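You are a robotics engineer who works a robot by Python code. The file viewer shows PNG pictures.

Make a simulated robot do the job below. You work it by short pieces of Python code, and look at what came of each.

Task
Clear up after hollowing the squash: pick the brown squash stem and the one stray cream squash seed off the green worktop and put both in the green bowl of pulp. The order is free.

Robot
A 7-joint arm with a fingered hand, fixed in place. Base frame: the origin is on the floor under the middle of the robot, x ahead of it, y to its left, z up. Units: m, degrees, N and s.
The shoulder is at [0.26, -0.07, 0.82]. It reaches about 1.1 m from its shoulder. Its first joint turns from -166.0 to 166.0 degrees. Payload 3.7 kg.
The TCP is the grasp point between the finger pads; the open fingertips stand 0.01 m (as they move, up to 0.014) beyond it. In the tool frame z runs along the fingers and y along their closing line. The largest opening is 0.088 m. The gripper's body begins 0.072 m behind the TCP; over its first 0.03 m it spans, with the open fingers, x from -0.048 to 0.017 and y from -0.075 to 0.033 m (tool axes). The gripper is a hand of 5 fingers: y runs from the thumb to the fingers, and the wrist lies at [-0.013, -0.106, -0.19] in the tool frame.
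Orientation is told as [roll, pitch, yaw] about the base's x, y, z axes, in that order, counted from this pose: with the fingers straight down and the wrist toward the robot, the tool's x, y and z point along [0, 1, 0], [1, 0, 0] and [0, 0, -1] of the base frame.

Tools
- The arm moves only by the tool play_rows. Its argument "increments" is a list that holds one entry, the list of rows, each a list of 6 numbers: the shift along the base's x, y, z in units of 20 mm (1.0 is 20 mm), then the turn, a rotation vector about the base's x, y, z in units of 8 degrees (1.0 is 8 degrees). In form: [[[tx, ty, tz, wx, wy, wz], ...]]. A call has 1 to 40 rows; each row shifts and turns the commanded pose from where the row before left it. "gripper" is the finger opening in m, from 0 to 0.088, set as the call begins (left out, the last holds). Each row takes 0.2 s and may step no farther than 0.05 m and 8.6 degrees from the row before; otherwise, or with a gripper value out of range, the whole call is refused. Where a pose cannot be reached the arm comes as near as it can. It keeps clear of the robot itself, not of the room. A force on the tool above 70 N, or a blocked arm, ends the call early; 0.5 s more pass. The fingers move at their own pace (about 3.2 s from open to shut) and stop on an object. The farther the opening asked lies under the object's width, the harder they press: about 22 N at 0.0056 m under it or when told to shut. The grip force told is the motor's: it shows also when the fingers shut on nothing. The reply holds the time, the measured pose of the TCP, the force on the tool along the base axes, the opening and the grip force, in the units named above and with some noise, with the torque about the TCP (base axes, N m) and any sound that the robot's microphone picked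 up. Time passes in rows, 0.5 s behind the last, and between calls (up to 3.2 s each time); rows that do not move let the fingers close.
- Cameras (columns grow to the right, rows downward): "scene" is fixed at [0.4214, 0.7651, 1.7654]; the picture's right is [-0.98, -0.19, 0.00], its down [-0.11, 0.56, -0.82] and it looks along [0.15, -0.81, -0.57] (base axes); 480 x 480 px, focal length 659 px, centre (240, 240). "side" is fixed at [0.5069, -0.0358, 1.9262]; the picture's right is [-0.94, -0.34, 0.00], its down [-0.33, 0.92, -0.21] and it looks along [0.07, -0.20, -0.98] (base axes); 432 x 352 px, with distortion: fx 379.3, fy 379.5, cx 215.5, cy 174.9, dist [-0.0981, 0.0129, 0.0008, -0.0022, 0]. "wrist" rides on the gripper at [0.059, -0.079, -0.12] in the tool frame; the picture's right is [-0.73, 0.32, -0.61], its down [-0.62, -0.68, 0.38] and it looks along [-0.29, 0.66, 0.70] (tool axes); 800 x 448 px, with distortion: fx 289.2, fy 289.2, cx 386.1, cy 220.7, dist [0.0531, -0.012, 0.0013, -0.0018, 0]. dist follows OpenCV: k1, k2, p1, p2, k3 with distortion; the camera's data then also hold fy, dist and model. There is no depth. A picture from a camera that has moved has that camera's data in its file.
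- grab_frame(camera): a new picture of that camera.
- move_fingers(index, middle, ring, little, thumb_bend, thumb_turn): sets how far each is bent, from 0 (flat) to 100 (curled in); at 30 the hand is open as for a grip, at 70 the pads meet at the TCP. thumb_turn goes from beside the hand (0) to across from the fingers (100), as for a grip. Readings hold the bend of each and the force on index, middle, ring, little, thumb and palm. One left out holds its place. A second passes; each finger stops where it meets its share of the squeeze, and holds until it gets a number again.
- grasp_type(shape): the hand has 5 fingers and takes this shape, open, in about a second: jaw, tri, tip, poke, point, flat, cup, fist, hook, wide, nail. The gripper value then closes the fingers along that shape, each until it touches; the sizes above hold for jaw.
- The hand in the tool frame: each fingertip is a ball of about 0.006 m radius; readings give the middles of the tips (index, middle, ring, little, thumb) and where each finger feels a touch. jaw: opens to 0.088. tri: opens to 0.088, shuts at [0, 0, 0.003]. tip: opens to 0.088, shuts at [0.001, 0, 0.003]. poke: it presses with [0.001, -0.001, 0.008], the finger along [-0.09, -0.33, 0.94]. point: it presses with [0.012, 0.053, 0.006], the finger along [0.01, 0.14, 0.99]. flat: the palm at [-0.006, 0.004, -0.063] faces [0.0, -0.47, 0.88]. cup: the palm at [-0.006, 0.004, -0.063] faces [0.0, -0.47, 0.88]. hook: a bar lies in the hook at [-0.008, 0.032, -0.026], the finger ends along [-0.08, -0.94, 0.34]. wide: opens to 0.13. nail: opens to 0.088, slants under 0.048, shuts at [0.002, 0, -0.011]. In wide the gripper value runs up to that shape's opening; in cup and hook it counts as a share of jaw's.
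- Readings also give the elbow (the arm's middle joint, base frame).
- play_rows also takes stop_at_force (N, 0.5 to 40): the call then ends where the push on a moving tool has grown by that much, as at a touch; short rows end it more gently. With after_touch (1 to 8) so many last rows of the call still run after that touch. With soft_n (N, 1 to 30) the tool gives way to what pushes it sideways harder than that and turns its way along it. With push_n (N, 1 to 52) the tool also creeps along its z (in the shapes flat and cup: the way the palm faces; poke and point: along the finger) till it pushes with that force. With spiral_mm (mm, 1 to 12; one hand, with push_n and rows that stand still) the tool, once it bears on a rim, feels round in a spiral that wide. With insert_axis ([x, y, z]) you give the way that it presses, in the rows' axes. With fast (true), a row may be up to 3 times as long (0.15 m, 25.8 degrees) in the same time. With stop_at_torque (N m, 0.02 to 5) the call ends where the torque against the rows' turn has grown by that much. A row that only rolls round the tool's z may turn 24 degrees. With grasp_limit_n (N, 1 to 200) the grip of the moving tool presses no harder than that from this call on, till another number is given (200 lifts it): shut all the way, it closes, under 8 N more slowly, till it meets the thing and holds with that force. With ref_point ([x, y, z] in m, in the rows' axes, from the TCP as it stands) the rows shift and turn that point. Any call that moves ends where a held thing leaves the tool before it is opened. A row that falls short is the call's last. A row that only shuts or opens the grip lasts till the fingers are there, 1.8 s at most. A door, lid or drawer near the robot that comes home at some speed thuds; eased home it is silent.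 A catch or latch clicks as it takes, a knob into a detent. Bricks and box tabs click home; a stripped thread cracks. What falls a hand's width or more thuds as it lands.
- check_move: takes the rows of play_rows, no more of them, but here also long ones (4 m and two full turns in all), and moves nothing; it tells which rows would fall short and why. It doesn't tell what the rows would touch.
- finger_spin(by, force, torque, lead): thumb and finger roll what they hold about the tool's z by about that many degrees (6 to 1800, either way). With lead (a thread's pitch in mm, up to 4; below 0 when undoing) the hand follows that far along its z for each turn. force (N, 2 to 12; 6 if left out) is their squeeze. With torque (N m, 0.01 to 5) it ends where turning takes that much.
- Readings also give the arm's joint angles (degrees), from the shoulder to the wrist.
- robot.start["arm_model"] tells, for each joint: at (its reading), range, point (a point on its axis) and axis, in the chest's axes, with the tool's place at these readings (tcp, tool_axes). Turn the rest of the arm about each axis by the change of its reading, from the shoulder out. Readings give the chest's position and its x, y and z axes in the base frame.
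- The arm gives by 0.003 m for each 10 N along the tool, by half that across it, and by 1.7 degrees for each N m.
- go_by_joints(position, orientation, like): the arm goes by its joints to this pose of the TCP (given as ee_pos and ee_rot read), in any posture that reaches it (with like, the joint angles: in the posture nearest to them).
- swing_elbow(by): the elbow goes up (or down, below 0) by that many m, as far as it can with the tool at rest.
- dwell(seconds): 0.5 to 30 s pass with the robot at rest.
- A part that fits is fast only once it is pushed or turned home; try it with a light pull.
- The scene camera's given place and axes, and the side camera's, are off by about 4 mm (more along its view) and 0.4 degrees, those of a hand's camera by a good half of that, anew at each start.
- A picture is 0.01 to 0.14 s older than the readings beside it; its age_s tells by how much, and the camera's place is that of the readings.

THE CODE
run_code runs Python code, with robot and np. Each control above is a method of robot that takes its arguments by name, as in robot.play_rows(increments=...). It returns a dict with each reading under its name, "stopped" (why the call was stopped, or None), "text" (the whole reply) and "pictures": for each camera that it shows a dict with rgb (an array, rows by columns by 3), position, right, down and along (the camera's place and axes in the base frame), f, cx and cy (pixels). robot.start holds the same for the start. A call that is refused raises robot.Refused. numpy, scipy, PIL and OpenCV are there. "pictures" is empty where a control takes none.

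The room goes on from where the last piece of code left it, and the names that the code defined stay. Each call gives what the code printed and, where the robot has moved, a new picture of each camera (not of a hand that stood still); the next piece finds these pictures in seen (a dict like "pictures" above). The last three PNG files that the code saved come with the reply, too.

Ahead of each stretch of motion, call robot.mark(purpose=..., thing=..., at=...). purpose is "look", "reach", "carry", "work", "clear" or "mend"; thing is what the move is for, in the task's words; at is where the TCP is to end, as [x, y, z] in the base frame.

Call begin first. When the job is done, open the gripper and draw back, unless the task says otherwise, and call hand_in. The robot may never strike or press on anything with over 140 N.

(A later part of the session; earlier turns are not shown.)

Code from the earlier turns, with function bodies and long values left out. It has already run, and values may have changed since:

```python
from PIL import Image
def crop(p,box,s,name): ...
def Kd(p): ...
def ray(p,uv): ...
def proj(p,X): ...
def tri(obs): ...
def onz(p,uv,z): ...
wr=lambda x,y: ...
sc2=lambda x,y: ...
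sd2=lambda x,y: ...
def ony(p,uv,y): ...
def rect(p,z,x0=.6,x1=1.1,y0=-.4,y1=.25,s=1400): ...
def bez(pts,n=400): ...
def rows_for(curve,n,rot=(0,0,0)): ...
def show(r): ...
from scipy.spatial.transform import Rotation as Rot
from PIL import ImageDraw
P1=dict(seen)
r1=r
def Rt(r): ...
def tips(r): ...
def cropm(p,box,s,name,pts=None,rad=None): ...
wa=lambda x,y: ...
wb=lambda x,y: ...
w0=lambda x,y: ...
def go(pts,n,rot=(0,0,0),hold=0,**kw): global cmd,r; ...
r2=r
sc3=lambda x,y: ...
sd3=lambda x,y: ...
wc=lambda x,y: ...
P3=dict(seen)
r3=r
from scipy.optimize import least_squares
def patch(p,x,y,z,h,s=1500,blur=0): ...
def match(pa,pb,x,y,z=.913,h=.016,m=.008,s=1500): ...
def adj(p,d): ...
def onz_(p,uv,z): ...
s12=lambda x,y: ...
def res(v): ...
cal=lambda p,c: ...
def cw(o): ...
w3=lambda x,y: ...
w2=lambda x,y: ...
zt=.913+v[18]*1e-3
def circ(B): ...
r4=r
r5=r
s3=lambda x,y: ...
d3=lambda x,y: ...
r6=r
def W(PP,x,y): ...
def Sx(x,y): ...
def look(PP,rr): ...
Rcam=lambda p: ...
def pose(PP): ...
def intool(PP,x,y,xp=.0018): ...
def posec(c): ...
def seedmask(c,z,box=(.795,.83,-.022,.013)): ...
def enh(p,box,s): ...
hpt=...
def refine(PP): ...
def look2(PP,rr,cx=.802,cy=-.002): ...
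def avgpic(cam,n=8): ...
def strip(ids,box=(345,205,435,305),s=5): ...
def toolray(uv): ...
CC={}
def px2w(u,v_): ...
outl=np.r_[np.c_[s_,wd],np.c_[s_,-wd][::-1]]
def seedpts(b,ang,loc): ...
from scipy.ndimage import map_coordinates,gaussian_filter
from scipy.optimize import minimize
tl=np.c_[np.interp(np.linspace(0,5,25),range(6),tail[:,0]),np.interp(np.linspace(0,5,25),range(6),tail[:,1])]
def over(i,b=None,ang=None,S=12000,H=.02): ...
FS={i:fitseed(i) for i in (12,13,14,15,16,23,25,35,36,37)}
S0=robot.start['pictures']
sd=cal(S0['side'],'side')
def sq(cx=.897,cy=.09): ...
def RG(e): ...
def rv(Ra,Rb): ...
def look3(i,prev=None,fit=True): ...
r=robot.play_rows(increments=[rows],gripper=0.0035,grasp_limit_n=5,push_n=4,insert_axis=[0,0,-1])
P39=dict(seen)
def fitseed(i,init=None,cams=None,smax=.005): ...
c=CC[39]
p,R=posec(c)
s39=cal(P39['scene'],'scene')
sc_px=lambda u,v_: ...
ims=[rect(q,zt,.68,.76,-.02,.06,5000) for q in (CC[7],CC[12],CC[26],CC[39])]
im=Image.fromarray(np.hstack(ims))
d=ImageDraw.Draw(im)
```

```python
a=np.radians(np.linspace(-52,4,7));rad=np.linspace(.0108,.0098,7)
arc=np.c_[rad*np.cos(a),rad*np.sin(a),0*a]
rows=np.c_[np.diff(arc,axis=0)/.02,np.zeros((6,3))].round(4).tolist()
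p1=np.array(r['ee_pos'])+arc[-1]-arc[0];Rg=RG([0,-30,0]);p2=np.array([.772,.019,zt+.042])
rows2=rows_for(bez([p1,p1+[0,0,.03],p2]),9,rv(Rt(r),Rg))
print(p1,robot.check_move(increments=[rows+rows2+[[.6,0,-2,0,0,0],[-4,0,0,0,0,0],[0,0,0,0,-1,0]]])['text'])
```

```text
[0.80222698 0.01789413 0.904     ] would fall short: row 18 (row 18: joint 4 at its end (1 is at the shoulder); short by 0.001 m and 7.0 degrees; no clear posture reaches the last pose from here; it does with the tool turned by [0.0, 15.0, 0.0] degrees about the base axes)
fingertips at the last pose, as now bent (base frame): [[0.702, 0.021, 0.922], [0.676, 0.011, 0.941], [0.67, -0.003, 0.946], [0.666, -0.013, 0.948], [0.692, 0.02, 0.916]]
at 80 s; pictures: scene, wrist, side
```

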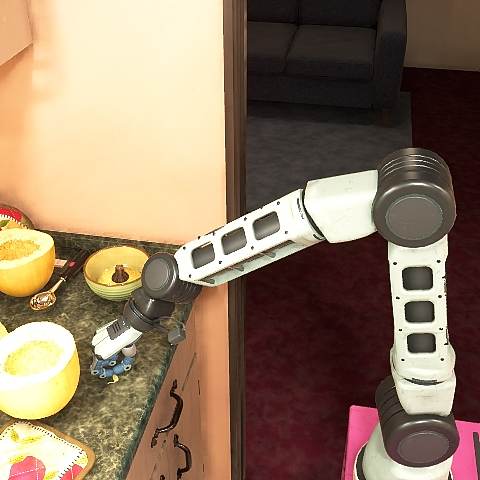

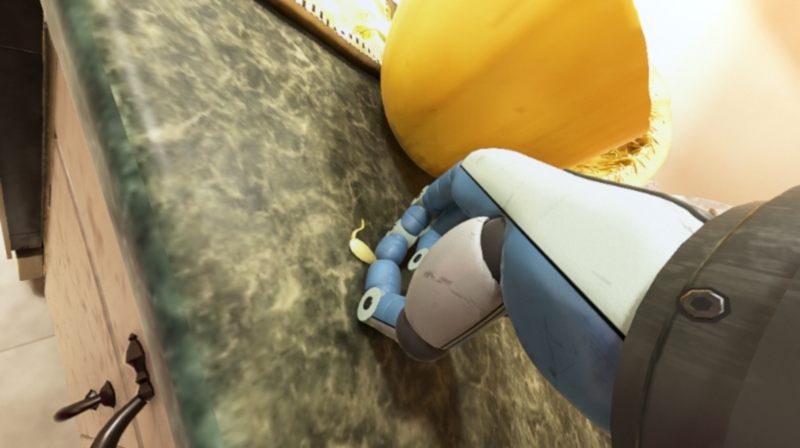

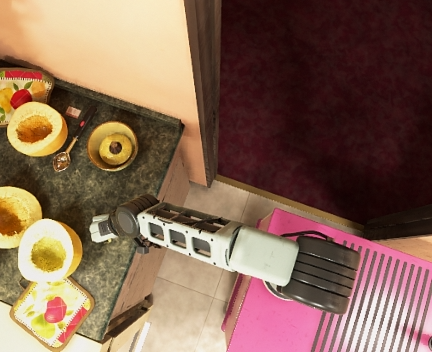

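```python
am=robot.start['arm_model'];print(am)
def chk(pos,e):
    pa=np.array(r['ee_pos']);Ra=Rt(r);Rm=RG([0,-20,0]);pm=np.array([.78,.019,.95])
    rows=[np.r_[(pm-pa)/.02,rv(Ra,Rm)/8].tolist(),np.r_[(np.array(pos)-pm)/.02,rv(Rm,RG(e))/8].tolist()]
    return robot.check_move(increments=[rows])['text'].split('\n')[0][:150]
for pos,e in (([.715,.019,.912],[0,-50,0]),([.73,.019,.912],[0,-50,0]),([.715,.08,.912],[0,-50,0]),([.715,.019,.912],[-20,-50,15]),([.715,.019,.912],[0,-50,-20]),([.715,-.2,.912],[0,-50,0])):
    print(pos,e,chk(pos,e))
```

```text
{'at': [-20.6, -41.35, -52.42, 84.36, -12.25, 89.49, -36.89], 'range': [[-164.0, 164.0], [-84.0, 118.0], [-147.0, 147.0], [2.0, 147.0], [-164.0, 164.0], [-115.0, 115.0], [-172.0, 172.0]], 'point': [[-0.0003, -0.0694, -0.1595], [-0.0004, -0.0692, 0.0005], [-0.0869, -0.1016, 0.1056], [-0.2593, -0.2016, 0.3675], [-0.2029, -0.2883, 0.4601], [-0.022, -0.4571, 0.5939], [0.0201, -0.4572, 0.538]], 'axis': [[0.0005, -0.001, -1.0], [-0.3519, 0.936, -0.0011], [-0.6187, -0.2317, 0.7507], [0.342, 0.7808, 0.5229], [0.6431, -0.6002, 0.4756], [0.4797, 0.7998, 0.3609], [0.6027, -0.0014, -0.798]], 'slides': [False, False, False, False, False, False, False], 'tcp': [0.0841, -0.4448, 0.4041], 'tool_axes': [[0.0008, 1.0, -0.0011], [1.0, -0.0008, 0.0011], [0.0011, -0.0011, -1.0]]}
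[0.715, 0.019, 0.912] [0, -50, 0] would fall short: row 2 (row 2: joint 4 at its end (1 is at the shoulder); short by 0.026 m and 10.0 degrees; no clear posture reaches the last pose f
[0.73, 0.019, 0.912] [0, -50, 0] would fall short: row 2 (row 2: joint 4 at its end (1 is at the shoulder); short by 0.018 m and 8.0 degrees; no clear posture reaches the last pose fr
[0.715, 0.08, 0.912] [0, -50, 0] would fall short: row 2 (row 2: joint 4 at its end (1 is at the shoulder); short by 0.024 m and 8.0 degrees; no clear posture reaches the last pose fr
[0.715, 0.019, 0.912] [-20, -50, 15] would fall short: row 2 (row 2: joint 4 at its end (1 is at the shoulder); short by 0.025 m and 12.0 degrees; no clear posture reaches the last pose f
[0.715, 0.019, 0.912] [0, -50, -20] would fall short: row 2 (row 2: joint 4 at its end (1 is at the shoulder); short by 0.014 m and 6.0 degrees; no clear posture reaches the last pose fr
[0.715, -0.2, 0.912] [0, -50, 0] would fall short: row 2 (row 2: joint 4 at its end (1 is at the shoulder); short by 0.077 m and 10.0 degrees; no clear posture reaches the last pose f
at 80 s; pictures: scene, wrist, side
```

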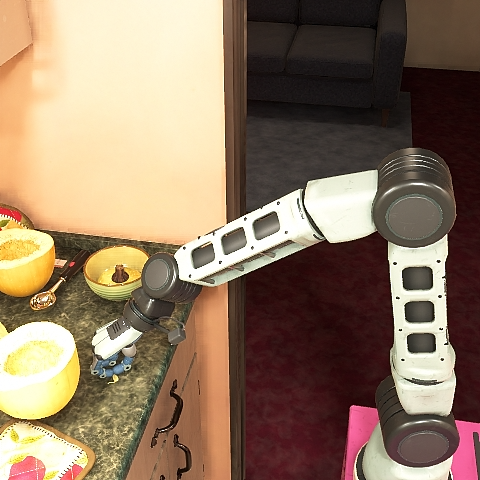

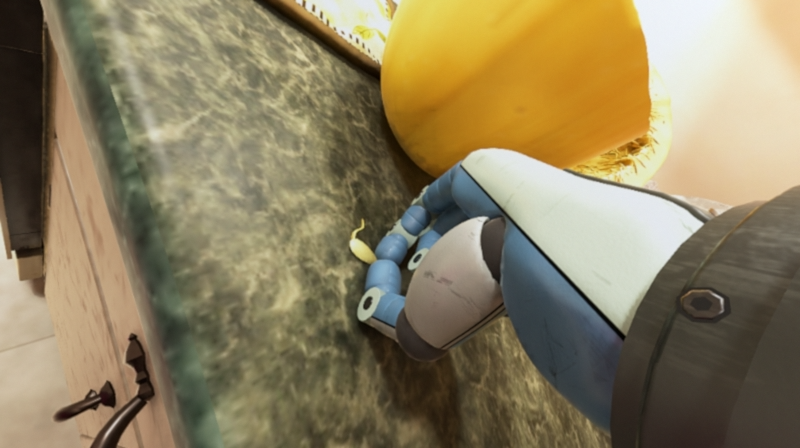

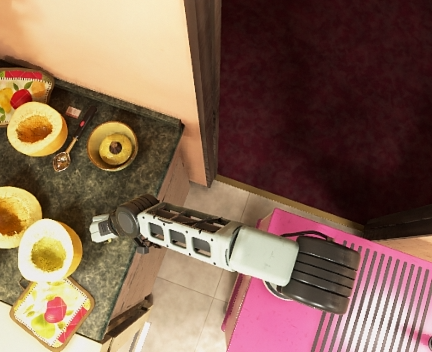

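```python
AP=np.array(am['point']);AX=np.array(am['axis']);AT=np.array(am['at']);CH=np.array([.261,-.0012,.82])
def fk(q):
    Rm=np.eye(3);t=np.zeros(3)
    for i in range(7):
        Ri=Rot.from_rotvec(AX[i]/np.linalg.norm(AX[i])*np.radians(q[i]-AT[i])).as_matrix()
        t=t+Rm@(AP[i]-Ri@AP[i]);Rm=Rm@Ri
    return Rm@np.array(am['tcp'])+t+CH,Rm@np.array(am['tool_axes']).T
qk=[k for k in r if 'joint' in k and 'angle' in k][0];q0=np.array(r[qk]);print(fk(q0)[0],r['ee_pos'],rv(fk(q0)[1],Rt(r)))
def ik(pos,Rg,qs=None):
    qs=np.array([-5,-15,-5,138,0,15,0.]) if qs is None else qs
    f=lambda q:np.r_[(fk(q)[0]-pos)*1000,rv(fk(q)[1],Rg),(q[2]+5)*.05]
    return least_squares(f,qs).x
for x,y in ((.708,.019),(.722,.019),(.708,.06),(.708,.10)):
    for e in ([0,-25,0],[0,-30,0],[0,-35,0],[0,-40,0],[0,-35,-15],[0,-35,-30],[0,-40,-30],[-20,-35,0],[-20,-40,0]):
        print(x,y,e,ik(np.array([x,y,.912]),RG(e)).round(0))
```

```text
[0.79950357 0.00894912 0.90618048] [0.7991, 0.0087, 0.904] [-0.10010684  0.05080864 -0.04573818]
0.708 0.019 [0, -25, 0] [-21. -12.  -5. 144.  49. -20. -41.]
0.708 0.019 [0, -30, 0] [-22. -11.  -5. 146.  39. -26. -30.]
0.708 0.019 [0, -35, 0] [-22. -11.  -5. 149.  32. -34. -23.]
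0.708 0.019 [0, -40, 0] [-23.  -9.  -5. 151.  27. -41. -18.]
0.708 0.019 [0, -35, -15] [-32.  -8.  -5. 146.  63. -46. -39.]
0.708 0.019 [0, -35, -30] [-38.  -3.  -5. 141.  82. -59. -44.]
0.708 0.019 [0, -40, -30] [-39.  -1.  -5. 143.  78. -64. -38.]
0.708 0.019 [-20, -35, 0] [-34.  -6.  -5. 146.  64. -51. -54.]
0.708 0.019 [-20, -40, 0] [-35.  -5.  -5. 148.  59. -56. -47.]
0.722 0.019 [0, -25, 0] [-21. -10.  -5. 142.  47. -20. -38.]
0.722 0.019 [0, -30, 0] [-21. -10.  -5. 145.  36. -26. -28.]
0.722 0.019 [0, -35, 0] [-22.  -9.  -5. 147.  30. -33. -21.]
0.722 0.019 [0, -40, 0] [-22.  -8.  -5. 149.  26. -41. -17.]
0.722 0.019 [0, -35, -15] [-31.  -6.  -5. 145.  62. -45. -38.]
0.722 0.019 [0, -35, -30] [-37.  -2.  -5. 140.  81. -58. -44.]
0.722 0.019 [0, -40, -30] [-38.  -0.  -5. 141.  77. -63. -38.]
0.722 0.019 [-20, -35, 0] [-33.  -5.  -5. 144.  63. -50. -54.]
0.722 0.019 [-20, -40, 0] [-34.  -3.  -5. 146.  57. -55. -47.]
0.708 0.06 [0, -25, 0] [-29. -10.  -5. 142.  61. -25. -48.]
0.708 0.06 [0, -30, 0] [-30.  -9.  -5. 145.  51. -30. -37.]
0.708 0.06 [0, -35, 0] [-30.  -9.  -5. 147.  43. -37. -29.]
0.708 0.06 [0, -40, 0] [-31.  -7.  -5. 149.  38. -44. -24.]
0.708 0.06 [0, -35, -15] [-39.  -5.  -5. 144.  70. -50. -41.]
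0.708 0.06 [0, -35, -30] [ 146. -124.   -5.  138.  108.  117.  -13.]
0.708 0.06 [0, -40, -30] [ 145. -126.   -5.  140.  288. -111. -192.]
0.708 0.06 [-20, -35, 0] [ 150. -124.   -5.  143.  -56. -121.  149.]
0.708 0.06 [-20, -40, 0] [-41.  -2.  -5. 145.  65. -59. -49.]
0.708 0.1 [0, -25, 0] [-36.  -8.  -5. 140.  69. -29. -52.]
0.708 0.1 [0, -30, 0] [-37.  -7.  -5. 142.  59. -34. -41.]
0.708 0.1 [0, -35, 0] [-37.  -6.  -5. 145.  52. -40. -34.]
0.708 0.1 [0, -40, 0] [-38.  -5.  -5. 147.  47. -47. -28.]
0.708 0.1 [0, -35, -15] [ 146. -123.   -5.  141.  -58. -121.  167.]
0.708 0.1 [0, -35, -30] [ 141. -124.   -5.  135.  105.  115.  -10.]
0.708 0.1 [0, -40, -30] [ 140. -127.   -5.  136.  105.  110.   -8.]
0.708 0.1 [-20, -35, 0] [ 144. -124.   -5.  140.  -60. -117.  152.]
0.708 0.1 [-20, -40, 0] [ 143. -127.   -5.  142.  -60. -112.  154.]
at 80 s; pictures: none, as the robot has not moved
```

```python
qs=np.array([-34,-6,-5,142,64,-45,-45.])
for x,y,es in ((.708,.045,([0,-35,-20],[0,-42,-20],[-10,-35,-20],[-10,-42,-20],[-10,-50,-20],[-15,-42,-20])),(.708,.035,([-15,-35,-12],[-15,-42,-12],[-22,-42,-12])),(.785,.02,([-10,-35,-20],))):
    for e in es: print(x,y,e,ik(np.array([x,y,.912]),RG(e),qs).round(0))
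Rg=RG([-10,-35,-20]);p2=np.array([.772,.019,zt+.05])
rows2=rows_for(bez([p1,p1+[0,0,.035],p2]),13,rv(Rt(r),Rg))
print(np.linalg.norm(np.array(rows2)[:,3:],axis=1).max()*8,robot.check_move(increments=[rows+rows2+[[.6,0,-2.4,0,0,0],[-3.8,1.3,0,0,0,0],[0,0,0,-.3,-.9,0]]])['text'])
prof=lambda z:np.interp(z,[.91,.92,.935,.95,.975,1.035,1.036],[.035,.048,.062,.069,.074,.074,0])
hp2=np.r_[hpt,[[.005,.055,.003],[.012,.05,-.04],[0,-.056,.002],[.085,-.09,-.12],[.06,-.11,-.12],[.03,-.14,-.19]]]
for t in np.linspace(0,1,5):
    Rm=Rot.from_rotvec(rv(Rt(r),Rg)*t,degrees=True).as_matrix()@Rt(r);pp=bez([p1,p1+[0,0,.035],p2]);pp=pp[int(t*(len(pp)-1))]
    X=hp2@Rm.T+pp;print(t,(np.hypot(X[:,0]-.897,X[:,1]-.09)-prof(X[:,2])).round(3))
print(((hp2-[.002,.014,.003])@Rg.T+[.797,.019,.007]).round(3))
```

```text
0.708 0.045 [0, -35, -20] [-39.  -5.  -5. 143.  74. -53. -42.]
0.708 0.045 [0, -42, -20] [-40.  -2.  -5. 146.  67. -61. -34.]
0.708 0.045 [-10, -35, -20] [-42.  -1.  -5. 140.  83. -61. -52.]
0.708 0.045 [-10, -42, -20] [-43.   1.  -5. 142.  77. -67. -44.]
0.708 0.045 [-10, -50, -20] [-44.   4.  -5. 144.  72. -76. -36.]
0.708 0.045 [-15, -42, -20] [-44.   3.  -5. 140.  81. -71. -48.]
0.708 0.035 [-15, -35, -12] [-40.  -3.  -5. 142.  77. -57. -55.]
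0.708 0.035 [-15, -42, -12] [-41.  -1.  -5. 144.  71. -64. -46.]
0.708 0.035 [-22, -42, -12] [-43.   2.  -5. 142.  76. -70. -52.]
0.785 0.02 [-10, -35, -20] [-32.   5.  -5. 133.  76. -53. -52.]
7.782890856230736 every row is in reach
fingertips at the last pose, as now bent (base frame): [[0.707, 0.05, 0.921], [0.679, 0.056, 0.94], [0.667, 0.046, 0.945], [0.659, 0.04, 0.948], [0.698, 0.053, 0.915]]
0.0 [0.014 0.015 0.023 0.038 0.057 0.038 0.167 0.213 0.132 0.029 0.006 0.14
 0.164 0.174 0.279]
0.25 [0.01  0.015 0.028 0.045 0.063 0.026 0.178 0.226 0.134 0.011 0.004 0.139
 0.164 0.178 0.293]
0.5 [0.015 0.022 0.036 0.128 0.071 0.027 0.188 0.239 0.133 0.009 0.011 0.132
 0.163 0.179 0.305]
0.75 [0.026 0.034 0.047 0.14  0.08  0.034 0.197 0.249 0.132 0.021 0.025 0.125
 0.159 0.177 0.312]
1.0 [0.043 0.049 0.135 0.154 0.164 0.049 0.207 0.257 0.129 0.041 0.043 0.123
 0.152 0.173 0.242]
[[ 0.806  0.037  0.055]
 [ 0.794  0.048  0.07 ]
 [ 0.777  0.061  0.087]
 [ 0.757  0.073  0.098]
 [ 0.745  0.076  0.08 ]
 [ 0.803  0.032  0.033]
 [ 0.703  0.111  0.101]
 [ 0.658  0.145  0.109]
 [ 0.713  0.149  0.053]
 [ 0.83   0.01   0.03 ]
 [ 0.809  0.033  0.061]
 [ 0.742  0.037 -0.032]
 [ 0.695  0.166  0.035]
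 [ 0.669  0.149  0.027]
 [ 0.6    0.156  0.07 ]]
at 80 s; pictures: scene, wrist, side
```

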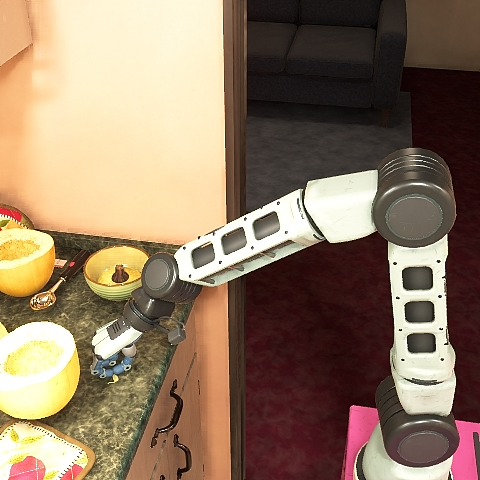

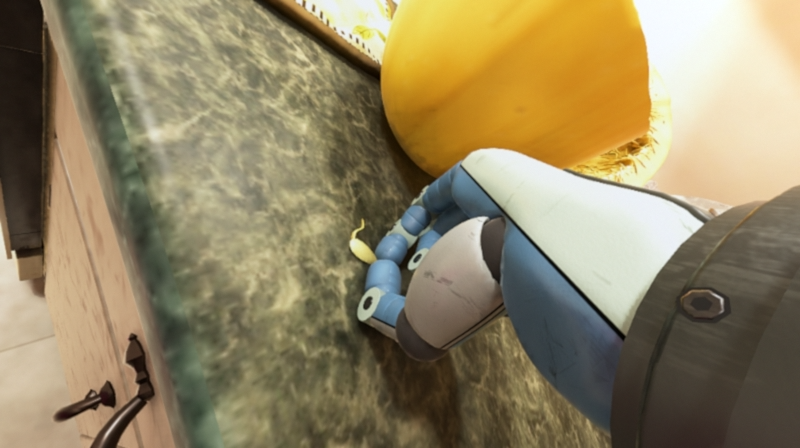

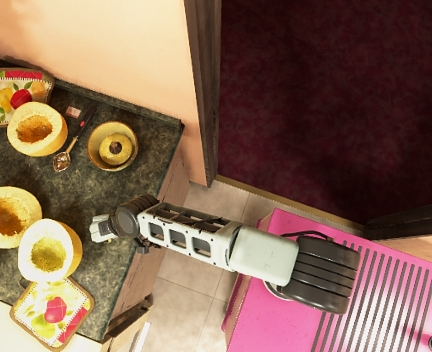

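```python
Rg=RG([-10,-35,-20]);p2=np.array([.775,.02,zt+.045])
robot.mark(purpose="mend",thing="cream squash seed",at=p2.round(4).tolist())
a=np.radians(np.linspace(-52,-12,5));rad=np.linspace(.0108,.0098,5)
arc=np.c_[rad*np.cos(a),rad*np.sin(a),0*a]
rows=np.c_[np.diff(arc,axis=0)/.02,np.zeros((4,3))].round(4).tolist()
r=robot.play_rows(increments=[rows],push_n=3.5,insert_axis=[0,0,-1]);show(r);r40=r
```

```text
t: 81.6
ee_pos: [0.8029, 0.0134, 0.9047]
ee_rot: [-5.0, -5.2, 36.0]
ft_force: [-1.1, -2.4, 5.4]
ft_torque: [0.01, 0.07, 0.01]
width: 0.0033
finger_force: 0.1
shape: nail
bend: [75.0, 93.0, 96.0, 97.0, 50.0, 100.0]
finger forces: [1.1, 0.0, 0.0, 0.0, 4.0, 0.0]
fingertips: [[0.0026, 0.0076, -0.0112], [-0.0071, -0.0029, -0.0402], [-0.0213, -0.0066, -0.0475], [-0.0301, -0.0068, -0.0537], [0.0008, -0.0083, -0.0127]]
touch: [[0.0059, 0.0027, -0.0051], -, -, -, [0.0036, -0.0102, -0.0062]]
joint angles: [-10.6, 4.0, -9.0, 120.0, 50.0, 25.6, -75.8]
elbow: [0.3332, -0.0599, 1.2829]
joints allow a turn about the tool's z of: [10.0, -190.0]
chest position: [0.2609, -0.0013, 0.8201]
chest axes: [[1.0, 0.0, -0.0008], [0.0, 1.0, 0.0004], [0.0008, -0.0004, 1.0]]
at 82 s; pictures: scene, wrist, side
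```

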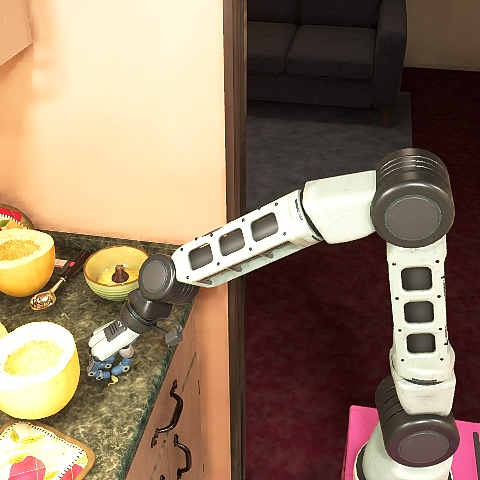

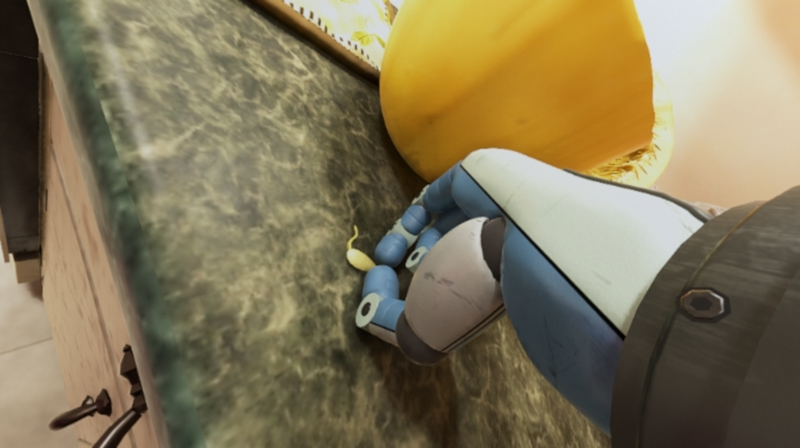

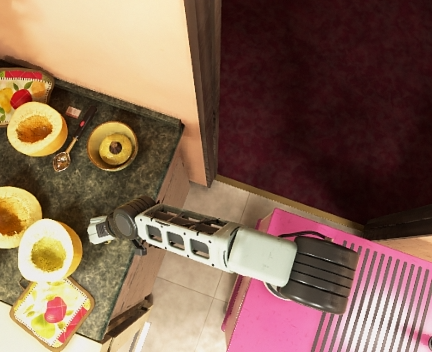

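```python
P40=dict(seen);CC[40]=refine(P40)[0]
FS[40]=fitseed(40,([.783,.024],-30),smax=.013);print(FS[40],fitseed(40,FS[40],[cal(P40['scene'],'scene')],smax=.012))
Image.fromarray(np.hstack([over(i,*FS[i],S=12000,H=.028) for i in (39,40)])).save('a.png')
Image.fromarray(enh(P40['scene'],(75,335,145,400),12)).save('c.png')
```

```text
(array([0.78470779, 0.02777822]), np.float64(-40.66511593372461)) (array([0.78495458, 0.02653411]), np.float64(-40.01480811031793))
at 82 s; pictures: a.png, c.png
```

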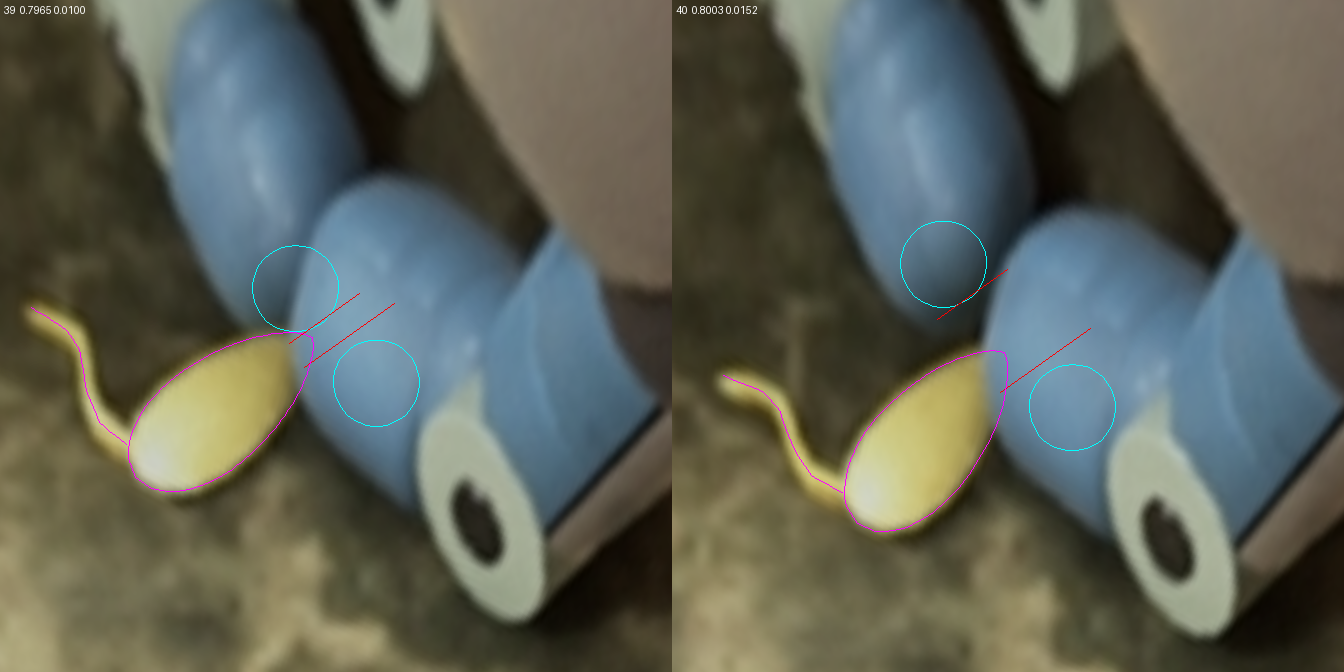

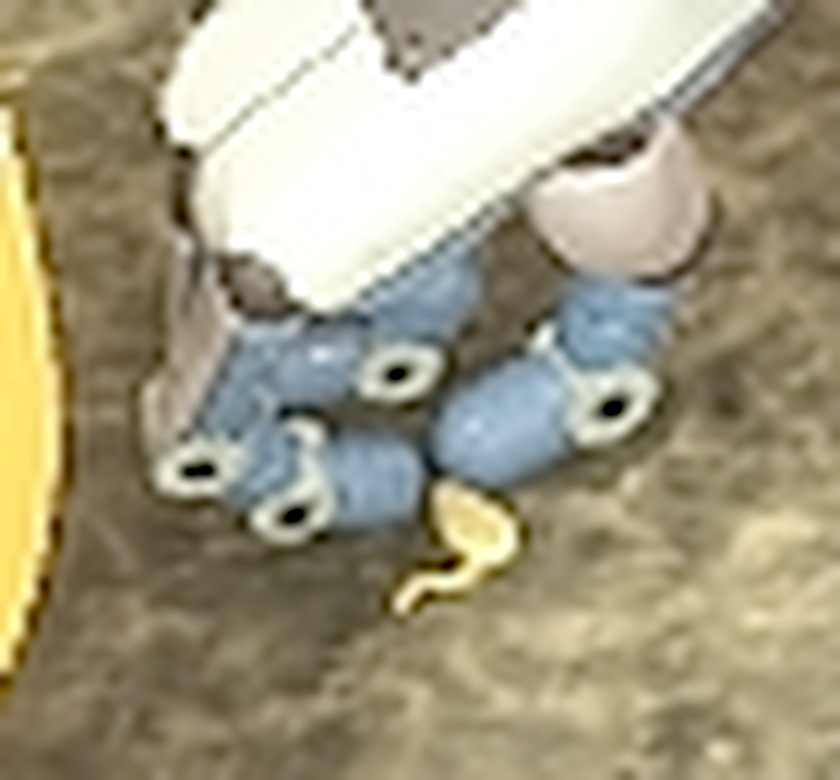

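```python
Rg=RG([-5,-35,-40]);p2=np.array([.780,.028,zt+.047]);cmd=np.array(r['ee_pos'])
pts=[cmd+[-.002,-.003,.03],p2]
rows2=rows_for(bez([cmd]+pts),16,rv(Rt(r),Rg))
ck=robot.check_move(increments=[rows2+[[.3,0,-2.3,0,0,0]]])['text'];print(ck)
pp=np.array(r['ee_pos']);Rm=Rt(r);cl=[]
for w in rows2:
    pp=pp+np.array(w[:3])*.02;Rm=Rot.from_rotvec(np.array(w[3:])*8,degrees=True).as_matrix()@Rm
    X=np.r_[hpt,hp2[-3:]]@Rm.T+pp;cl.append((np.hypot(X[:,0]-.897,X[:,1]-.09)-prof(X[:,2])).min())
print(np.round(cl,3))
if ck.startswith('every row') and min(cl)>.012:
    robot.mark(purpose="mend",thing="cream squash seed",at=p2.round(4).tolist())
    go(pts,16,rot=rv(Rt(r),Rg))
    r=robot.grasp_type(shape='tip');show(r)
    r=robot.move_fingers(index=66,thumb_bend=30,thumb_turn=20);show(r);r41=r
```

```text
every row is in reach
fingertips at the last pose, as now bent (base frame): [[0.789, 0.033, 0.922], [0.764, 0.043, 0.941], [0.75, 0.037, 0.946], [0.741, 0.034, 0.951], [0.777, 0.039, 0.915]]
[0.014 0.013 0.012 0.012 0.011 0.011 0.012 0.015 0.018 0.022 0.025 0.029
 0.032 0.034 0.036 0.036]
at 82 s; pictures: scene, wrist, side
```

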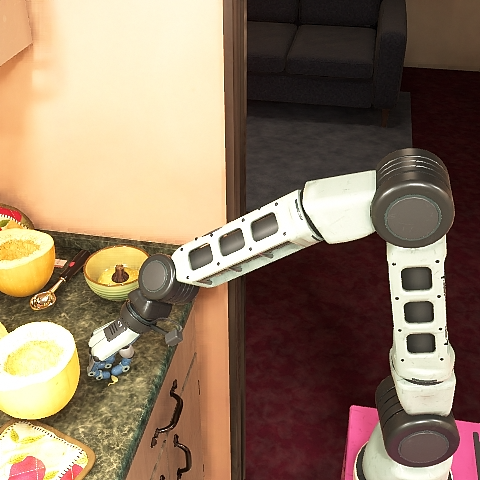

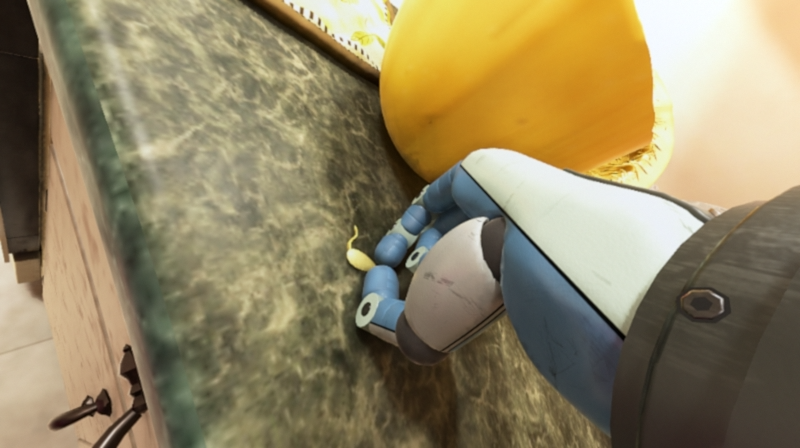

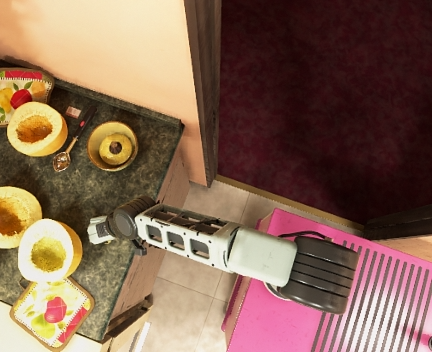

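```python
cmd=np.array(r['ee_pos']);pts=[cmd+[-.007,-.009,.026],p2]
rows2=rows_for(bez([cmd]+pts),16,rv(Rt(r),Rg))
pp=np.array(r['ee_pos']);Rm=Rt(r);cl=[]
for w in rows2:
    pp=pp+np.array(w[:3])*.02;Rm=Rot.from_rotvec(np.array(w[3:])*8,degrees=True).as_matrix()@Rm
    X=np.r_[hpt,hp2[-3:]]@Rm.T+pp;cl.append((np.hypot(X[:,0]-.897,X[:,1]-.09)-prof(X[:,2])).min())
print(np.round(cl,3))
if min(cl)>.012:
    robot.mark(purpose="mend",thing="cream squash seed",at=p2.round(4).tolist())
    go(pts,16,rot=rv(Rt(r),Rg))
    if not r['stopped']:
        r=robot.grasp_type(shape='tip');show(r)
        r=robot.move_fingers(index=66,thumb_bend=30,thumb_turn=20);show(r);r41=r
```

```text
[0.015 0.014 0.013 0.014 0.014 0.015 0.016 0.019 0.022 0.025 0.028 0.031
 0.033 0.035 0.036 0.036]
t: 85.0
ee_pos: [0.8023, 0.0128, 0.9084]
ee_rot: [-6.4, -7.9, 29.7]
ft_force: [0.5, 0.0, -0.6]
ft_torque: [0.02, -0.02, -0.05]
width: 0.0039
finger_force: 0.0
shape: nail
bend: [74.0, 93.0, 95.0, 96.0, 51.0, 100.0]
finger forces: [0.1, 0.1, 0.1, 0.0, 0.0, 0.0]
fingertips: [[0.0023, 0.0077, -0.01], [-0.0071, -0.0029, -0.0402], [-0.0213, -0.0067, -0.0452], [-0.0306, -0.007, -0.0519], [0.0022, -0.0088, -0.0121]]
joint angles: [51.0, 3.8, 56.5, 122.6, 40.1, 15.1, -62.4]
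elbow: [0.3207, -0.0903, 1.284]
joints allow a turn about the tool's z of: [0.0, -200.0]
chest position: [0.261, -0.0013, 0.82]
chest axes: [[1.0, -0.0001, -0.001], [0.0001, 1.0, 0.0003], [0.001, -0.0003, 1.0]]
stopped in row 4: the held thing left the tool; the commanded pose is now the measured one
at 85 s; pictures: scene, wrist, side
```

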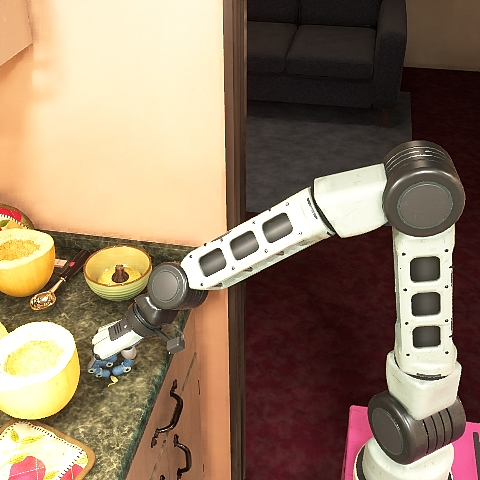

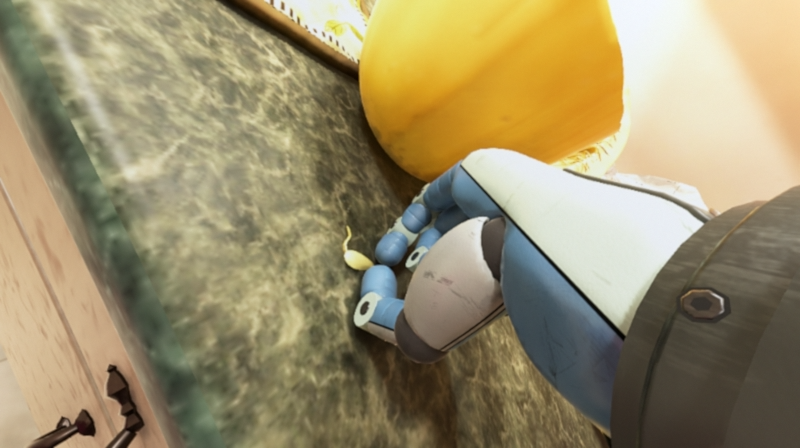

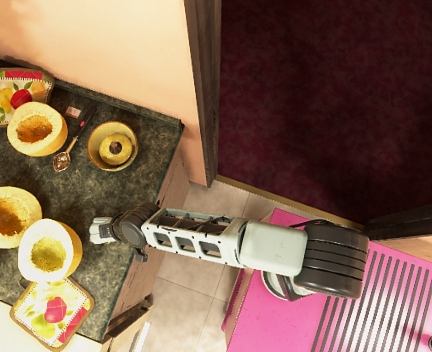

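```python
cmd=np.array(r['ee_pos']);pts=[cmd+[-.007,-.008,.022],p2]
robot.mark(purpose="mend",thing="cream squash seed",at=p2.round(4).tolist())
go(pts,15,rot=rv(Rt(r),Rg))
if not r['stopped']:
    r=robot.grasp_type(shape='tip');show(r)
    r=robot.move_fingers(index=66,thumb_bend=30,thumb_turn=20);show(r);r41=r
```

```text
t: 89.0
ee_pos: [0.7791, 0.0268, 0.9564]
ee_rot: [-4.9, -35.2, -40.1]
ft_force: [-0.7, -0.6, 0.4]
ft_torque: [0.02, -0.02, 0.0]
width: 0.0039
finger_force: 0.1
shape: nail
bend: [74.0, 93.0, 95.0, 96.0, 51.0, 100.0]
finger forces: [0.0, 0.0, 0.1, 0.0, 0.1, 0.1]
fingertips: [[0.0023, 0.0077, -0.01], [-0.0071, -0.0029, -0.0402], [-0.0213, -0.0067, -0.0452], [-0.0306, -0.007, -0.0519], [0.0019, -0.008, -0.0111]]
joint angles: [86.0, -67.8, 70.0, 123.6, 36.3, 23.0, 21.4]
elbow: [0.2695, 0.3593, 1.0081]
joints allow a turn about the tool's z of: [170.0, -280.0]
chest position: [0.2599, 0.0014, 0.8196]
chest axes: [[1.0, 0.0, -0.0009], [0.0, 1.0, -0.0007], [0.0009, 0.0007, 1.0]]
t: 89.9
ee_pos: [0.7791, 0.0269, 0.9564]
ee_rot: [-4.9, -35.2, -40.1]
ft_force: [0.2, 1.0, -0.6]
ft_torque: [-0.03, -0.01, 0.02]
width: 0.0819
finger_force: 0.1
shape: tip
bend: [32.0, 93.0, 95.0, 96.0, 32.0, 97.0]
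finger forces: [0.1, 0.1, 0.1, 0.0, 0.0, 0.0]
fingertips: [[0.0002, 0.0472, 0.0032], [-0.0071, -0.0029, -0.0402], [-0.0213, -0.0067, -0.0452], [-0.0306, -0.007, -0.0519], [-0.0003, -0.0478, 0.0025]]
joint angles: [86.0, -67.8, 70.0, 123.6, 36.3, 23.0, 21.4]
elbow: [0.2695, 0.3593, 1.0081]
chest position: [0.2599, 0.0014, 0.8196]
chest axes: [[1.0, 0.0, -0.0009], [0.0, 1.0, -0.0007], [0.0009, 0.0007, 1.0]]
t: 91.3
ee_pos: [0.7791, 0.0269, 0.9564]
ee_rot: [-4.9, -35.2, -40.1]
ft_force: [-0.7, 1.1, -0.9]
mean force: [0.05, 0.0, 0.05]
ft_torque: [0.02, -0.01, -0.03]
width: 0.0726
finger_force: 0.0
shape: fingers
bend: [41.0, 93.0, 95.0, 96.0, 33.0, 89.0]
finger forces: [0.0, 0.0, 0.0, 0.0, 0.1, 0.0]
fingertips: [[0.0075, 0.0358, 0.0057], [-0.0071, -0.0029, -0.0402], [-0.0213, -0.0067, -0.0452], [-0.0306, -0.007, -0.0519], [0.0113, -0.051, 0.0013]]
joint angles: [86.0, -67.8, 70.0, 123.6, 36.3, 23.0, 21.4]
elbow: [0.2695, 0.3593, 1.0081]
chest position: [0.2599, 0.0014, 0.8196]
chest axes: [[1.0, 0.0, -0.0009], [0.0, 1.0, -0.0007], [0.0009, 0.0007, 1.0]]
at 91 s; pictures: scene, wrist, side
```

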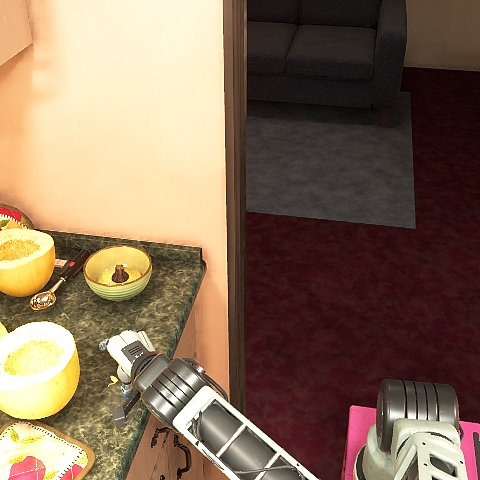

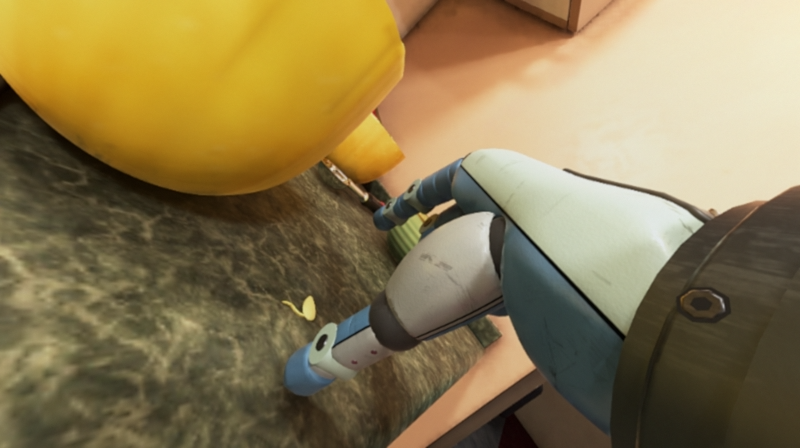

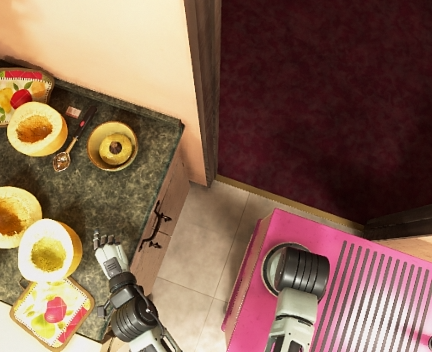

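```python
P41=dict(seen)
def links(q):
    Rm=np.eye(3);t=np.zeros(3);out=[]
    for i in range(7):
        out.append(Rm@AP[i]+t+CH)
        Ri=Rot.from_rotvec(AX[i]/np.linalg.norm(AX[i])*np.radians(q[i]-AT[i])).as_matrix()
        t=t+Rm@(AP[i]-Ri@AP[i]);Rm=Rm@Ri
    return np.array(out)
q0=np.array(r[qk]);print(links(q0)[3:].round(3))
def ik2(pos,Rg,q2,qs):
    f=lambda q:np.r_[(fk(q)[0]-pos)*1000,rv(fk(q)[1],Rg),(q[1]-q2)]
    s=least_squares(f,qs);return s.x
for pos,e in (([.788,.024,.913],[-5,-35,-40]),([.745,.05,.913],[-5,-35,-22]),([.708,.065,.912],[-5,-35,-22]),([.708,.065,.912],[-5,-43,-22])):
    q=q0.copy()
    for q2 in (-50,-65,-80):
        q=ik2(np.array(pos),RG(e),q2,q);L=links(q);print(pos,e,q.round(0),L[3].round(2),L[5].round(3),L[6].round(3))
print(robot.check_move(increments=[[[.45,-.15,-2.15,0,0,0],[-2.15,1.3,0,0,0,18/8],[-1.85,.75,0,0,0,0],[0,0,0,-.37,-.93,0]]])['text'])
Image.fromarray(np.hstack([enh(S0['side'],(60,250,220,352),5),enh(P41['side'],(60,250,220,352),5)])).save('a.png')
Image.fromarray(enh(P40['wrist'],(0,0,400,448),2)).save('b.png')
for u in ((47,5),(50,245),(25,270),(0,255),(50,272)):
    o,vv=ray(CC[40],u);print(u,[(o+vv*(y-o[1])/vv[1]).round(3).tolist() for y in (.26,.3)])
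print([onz(sd,u,zt) for u in ((103,338),(20,312),(128,345),(118,351))])
```

```text
[[0.27  0.358 1.01 ]
 [0.399 0.314 1.038]
 [0.631 0.155 1.053]
 [0.678 0.109 1.032]]
[0.788, 0.024, 0.913] [-5, -35, -40] [ 84. -50.  86. 126. -37.  19.  94.] [0.26 0.29 1.12] [0.641 0.153 1.008] [0.688 0.107 0.987]
[0.788, 0.024, 0.913] [-5, -35, -40] [ 86. -65.  78. 126.  24.  17.  36.] [0.28 0.35 1.03] [0.641 0.153 1.008] [0.688 0.107 0.987]
[0.788, 0.024, 0.913] [-5, -35, -40] [ 91. -80.  69. 126.  62.  29.   3.] [0.31 0.39 0.92] [0.641 0.153 1.008] [0.688 0.107 0.987]
[0.745, 0.05, 0.913] [-5, -35, -22] [ 73. -50.  77. 136.  35.  -2.  13.] [0.2  0.28 1.13] [0.565 0.127 1.008] [0.625 0.098 0.987]
[0.745, 0.05, 0.913] [-5, -35, -22] [ 78. -65.  71. 136. 100.  16. -46.] [0.21 0.35 1.03] [0.565 0.127 1.008] [0.625 0.098 0.987]
[0.745, 0.05, 0.913] [-5, -35, -22] [ 84. -80.  64. 136.  98.  33. -40.] [0.25 0.39 0.92] [0.565 0.127 1.008] [0.625 0.098 0.987]
[0.708, 0.065, 0.912] [-5, -35, -22] [ 65. -50.  75. 139. 103.  -4. -54.] [0.15 0.26 1.13] [0.528 0.142 1.007] [0.588 0.113 0.986]
[0.708, 0.065, 0.912] [-5, -35, -22] [ 71. -65.  69. 139.  87.  13. -34.] [0.16 0.34 1.03] [0.528 0.142 1.007] [0.588 0.113 0.986]
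[0.708, 0.065, 0.912] [-5, -35, -22] [ 78. -80.  63. 139.  92.  31. -35.] [0.2  0.38 0.92] [0.528 0.142 1.007] [0.588 0.113 0.986]
[0.708, 0.065, 0.912] [-5, -43, -22] [ 65. -50.  79. 142.  68. -15. -15.] [0.15 0.27 1.13] [0.517 0.146 0.979] [0.579 0.116 0.967]
[0.708, 0.065, 0.912] [-5, -43, -22] [ 69. -65.  73. 142. -31.  -6.  88.] [0.15 0.33 1.03] [0.517 0.146 0.979] [0.579 0.116 0.967]
[0.708, 0.065, 0.912] [-5, -43, -22] [ 75. -80.  67. 142. -73. -21. 135.] [0.18 0.38 0.92] [0.517 0.146 0.979] [0.579 0.116 0.967]
every row is in reach
fingertips at the last pose, as now bent (base frame): [[0.739, 0.06, 0.933], [0.679, 0.074, 0.941], [0.667, 0.064, 0.944], [0.659, 0.058, 0.948], [0.679, 0.09, 0.877]]
(47, 5) [[0.739, 0.26, 0.787], [0.746, 0.3, 0.751]]
(50, 245) [[0.747, 0.26, 0.321], [0.756, 0.3, 0.208]]
(25, 270) [[0.721, 0.26, 0.209], [0.726, 0.3, 0.078]]
(0, 255) [[0.699, 0.26, 0.307], [0.7, 0.3, 0.192]]
(50, 272) [[0.75, 0.26, 0.168], [0.759, 0.3, 0.03]]
[array([0.7094, 0.2599, 0.9096]), array([0.9414, 0.2798, 0.9096]), array([0.6426, 0.2531, 0.9096]), array([0.6612, 0.276 , 0.9096])]
at 91 s; pictures: scene, wrist, side, a.png, b.png
```

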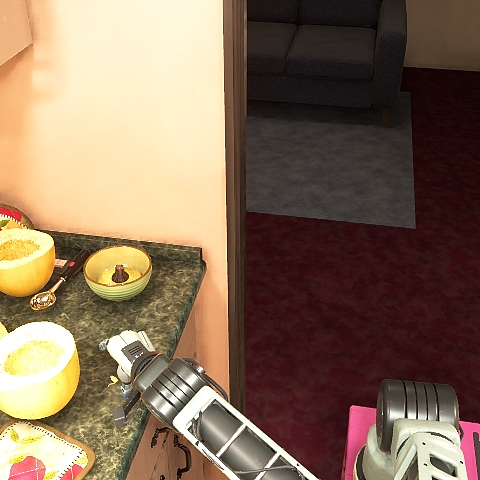

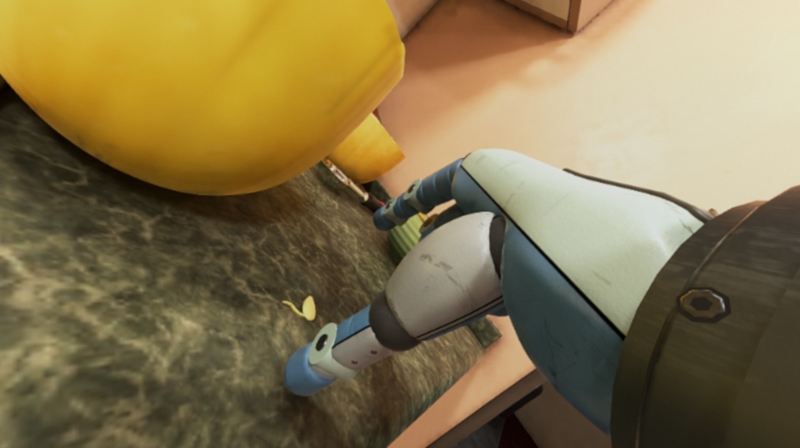

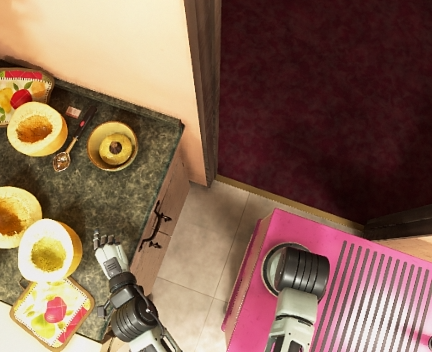

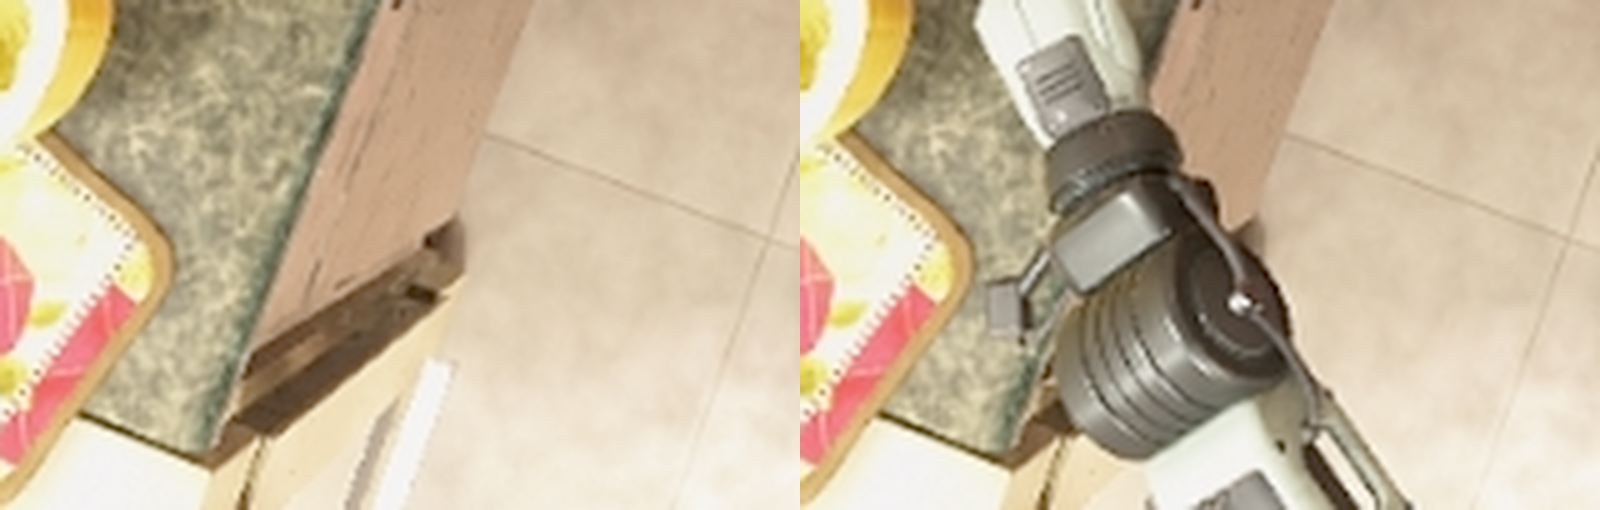

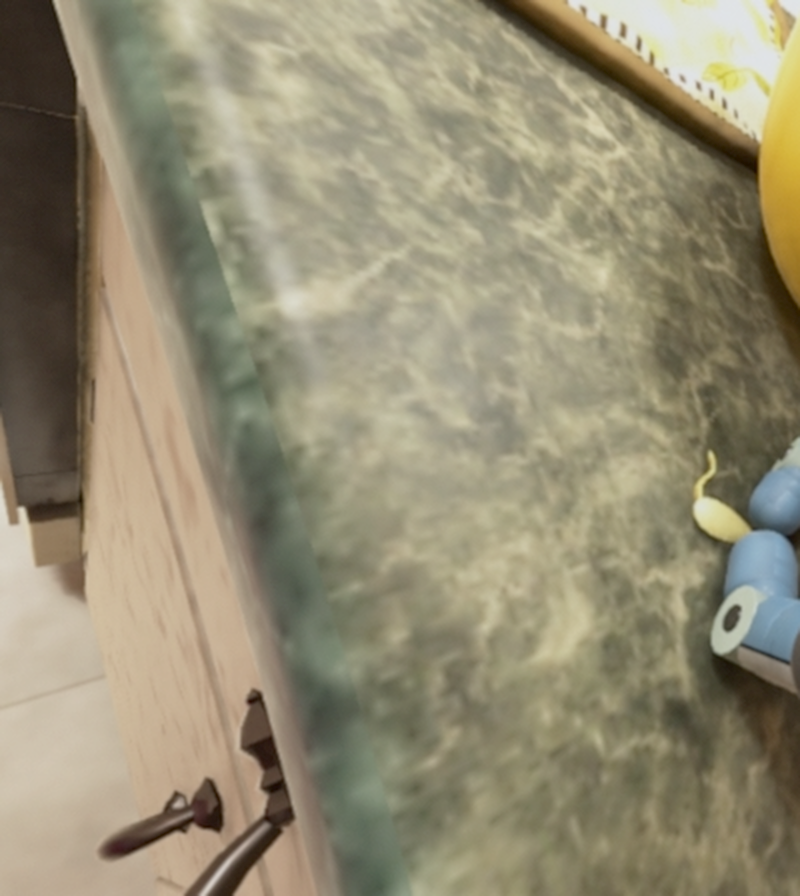

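```python
r=robot.swing_elbow(by=0.25);show(r);r42=r
```

```text
t: 94.1
ee_pos: [0.7788, 0.027, 0.9559]
ee_rot: [-4.9, -35.2, -40.1]
ft_force: [0.4, -0.5, 1.0]
ft_torque: [0.01, 0.02, 0.01]
width: 0.0604
finger_force: 0.0
shape: fingers
bend: [48.0, 93.0, 95.0, 96.0, 34.0, 80.0]
finger forces: [0.1, 0.0, 0.1, 0.0, 0.0, 0.0]
fingertips: [[0.0054, 0.0242, 0.0069], [-0.0071, -0.0029, -0.0402], [-0.0213, -0.0067, -0.0452], [-0.0306, -0.007, -0.0519], [0.0249, -0.0493, 0.0012]]
joint angles: [79.4, -21.1, 98.5, 123.7, -72.4, 46.3, 116.5]
elbow: [0.2697, 0.1067, 1.2555]
chest position: [0.2598, 0.0011, 0.8196]
chest axes: [[1.0, 0.0001, -0.0009], [-0.0001, 1.0, -0.0003], [0.0009, 0.0003, 1.0]]
at 94 s; pictures: scene, wrist, side
```

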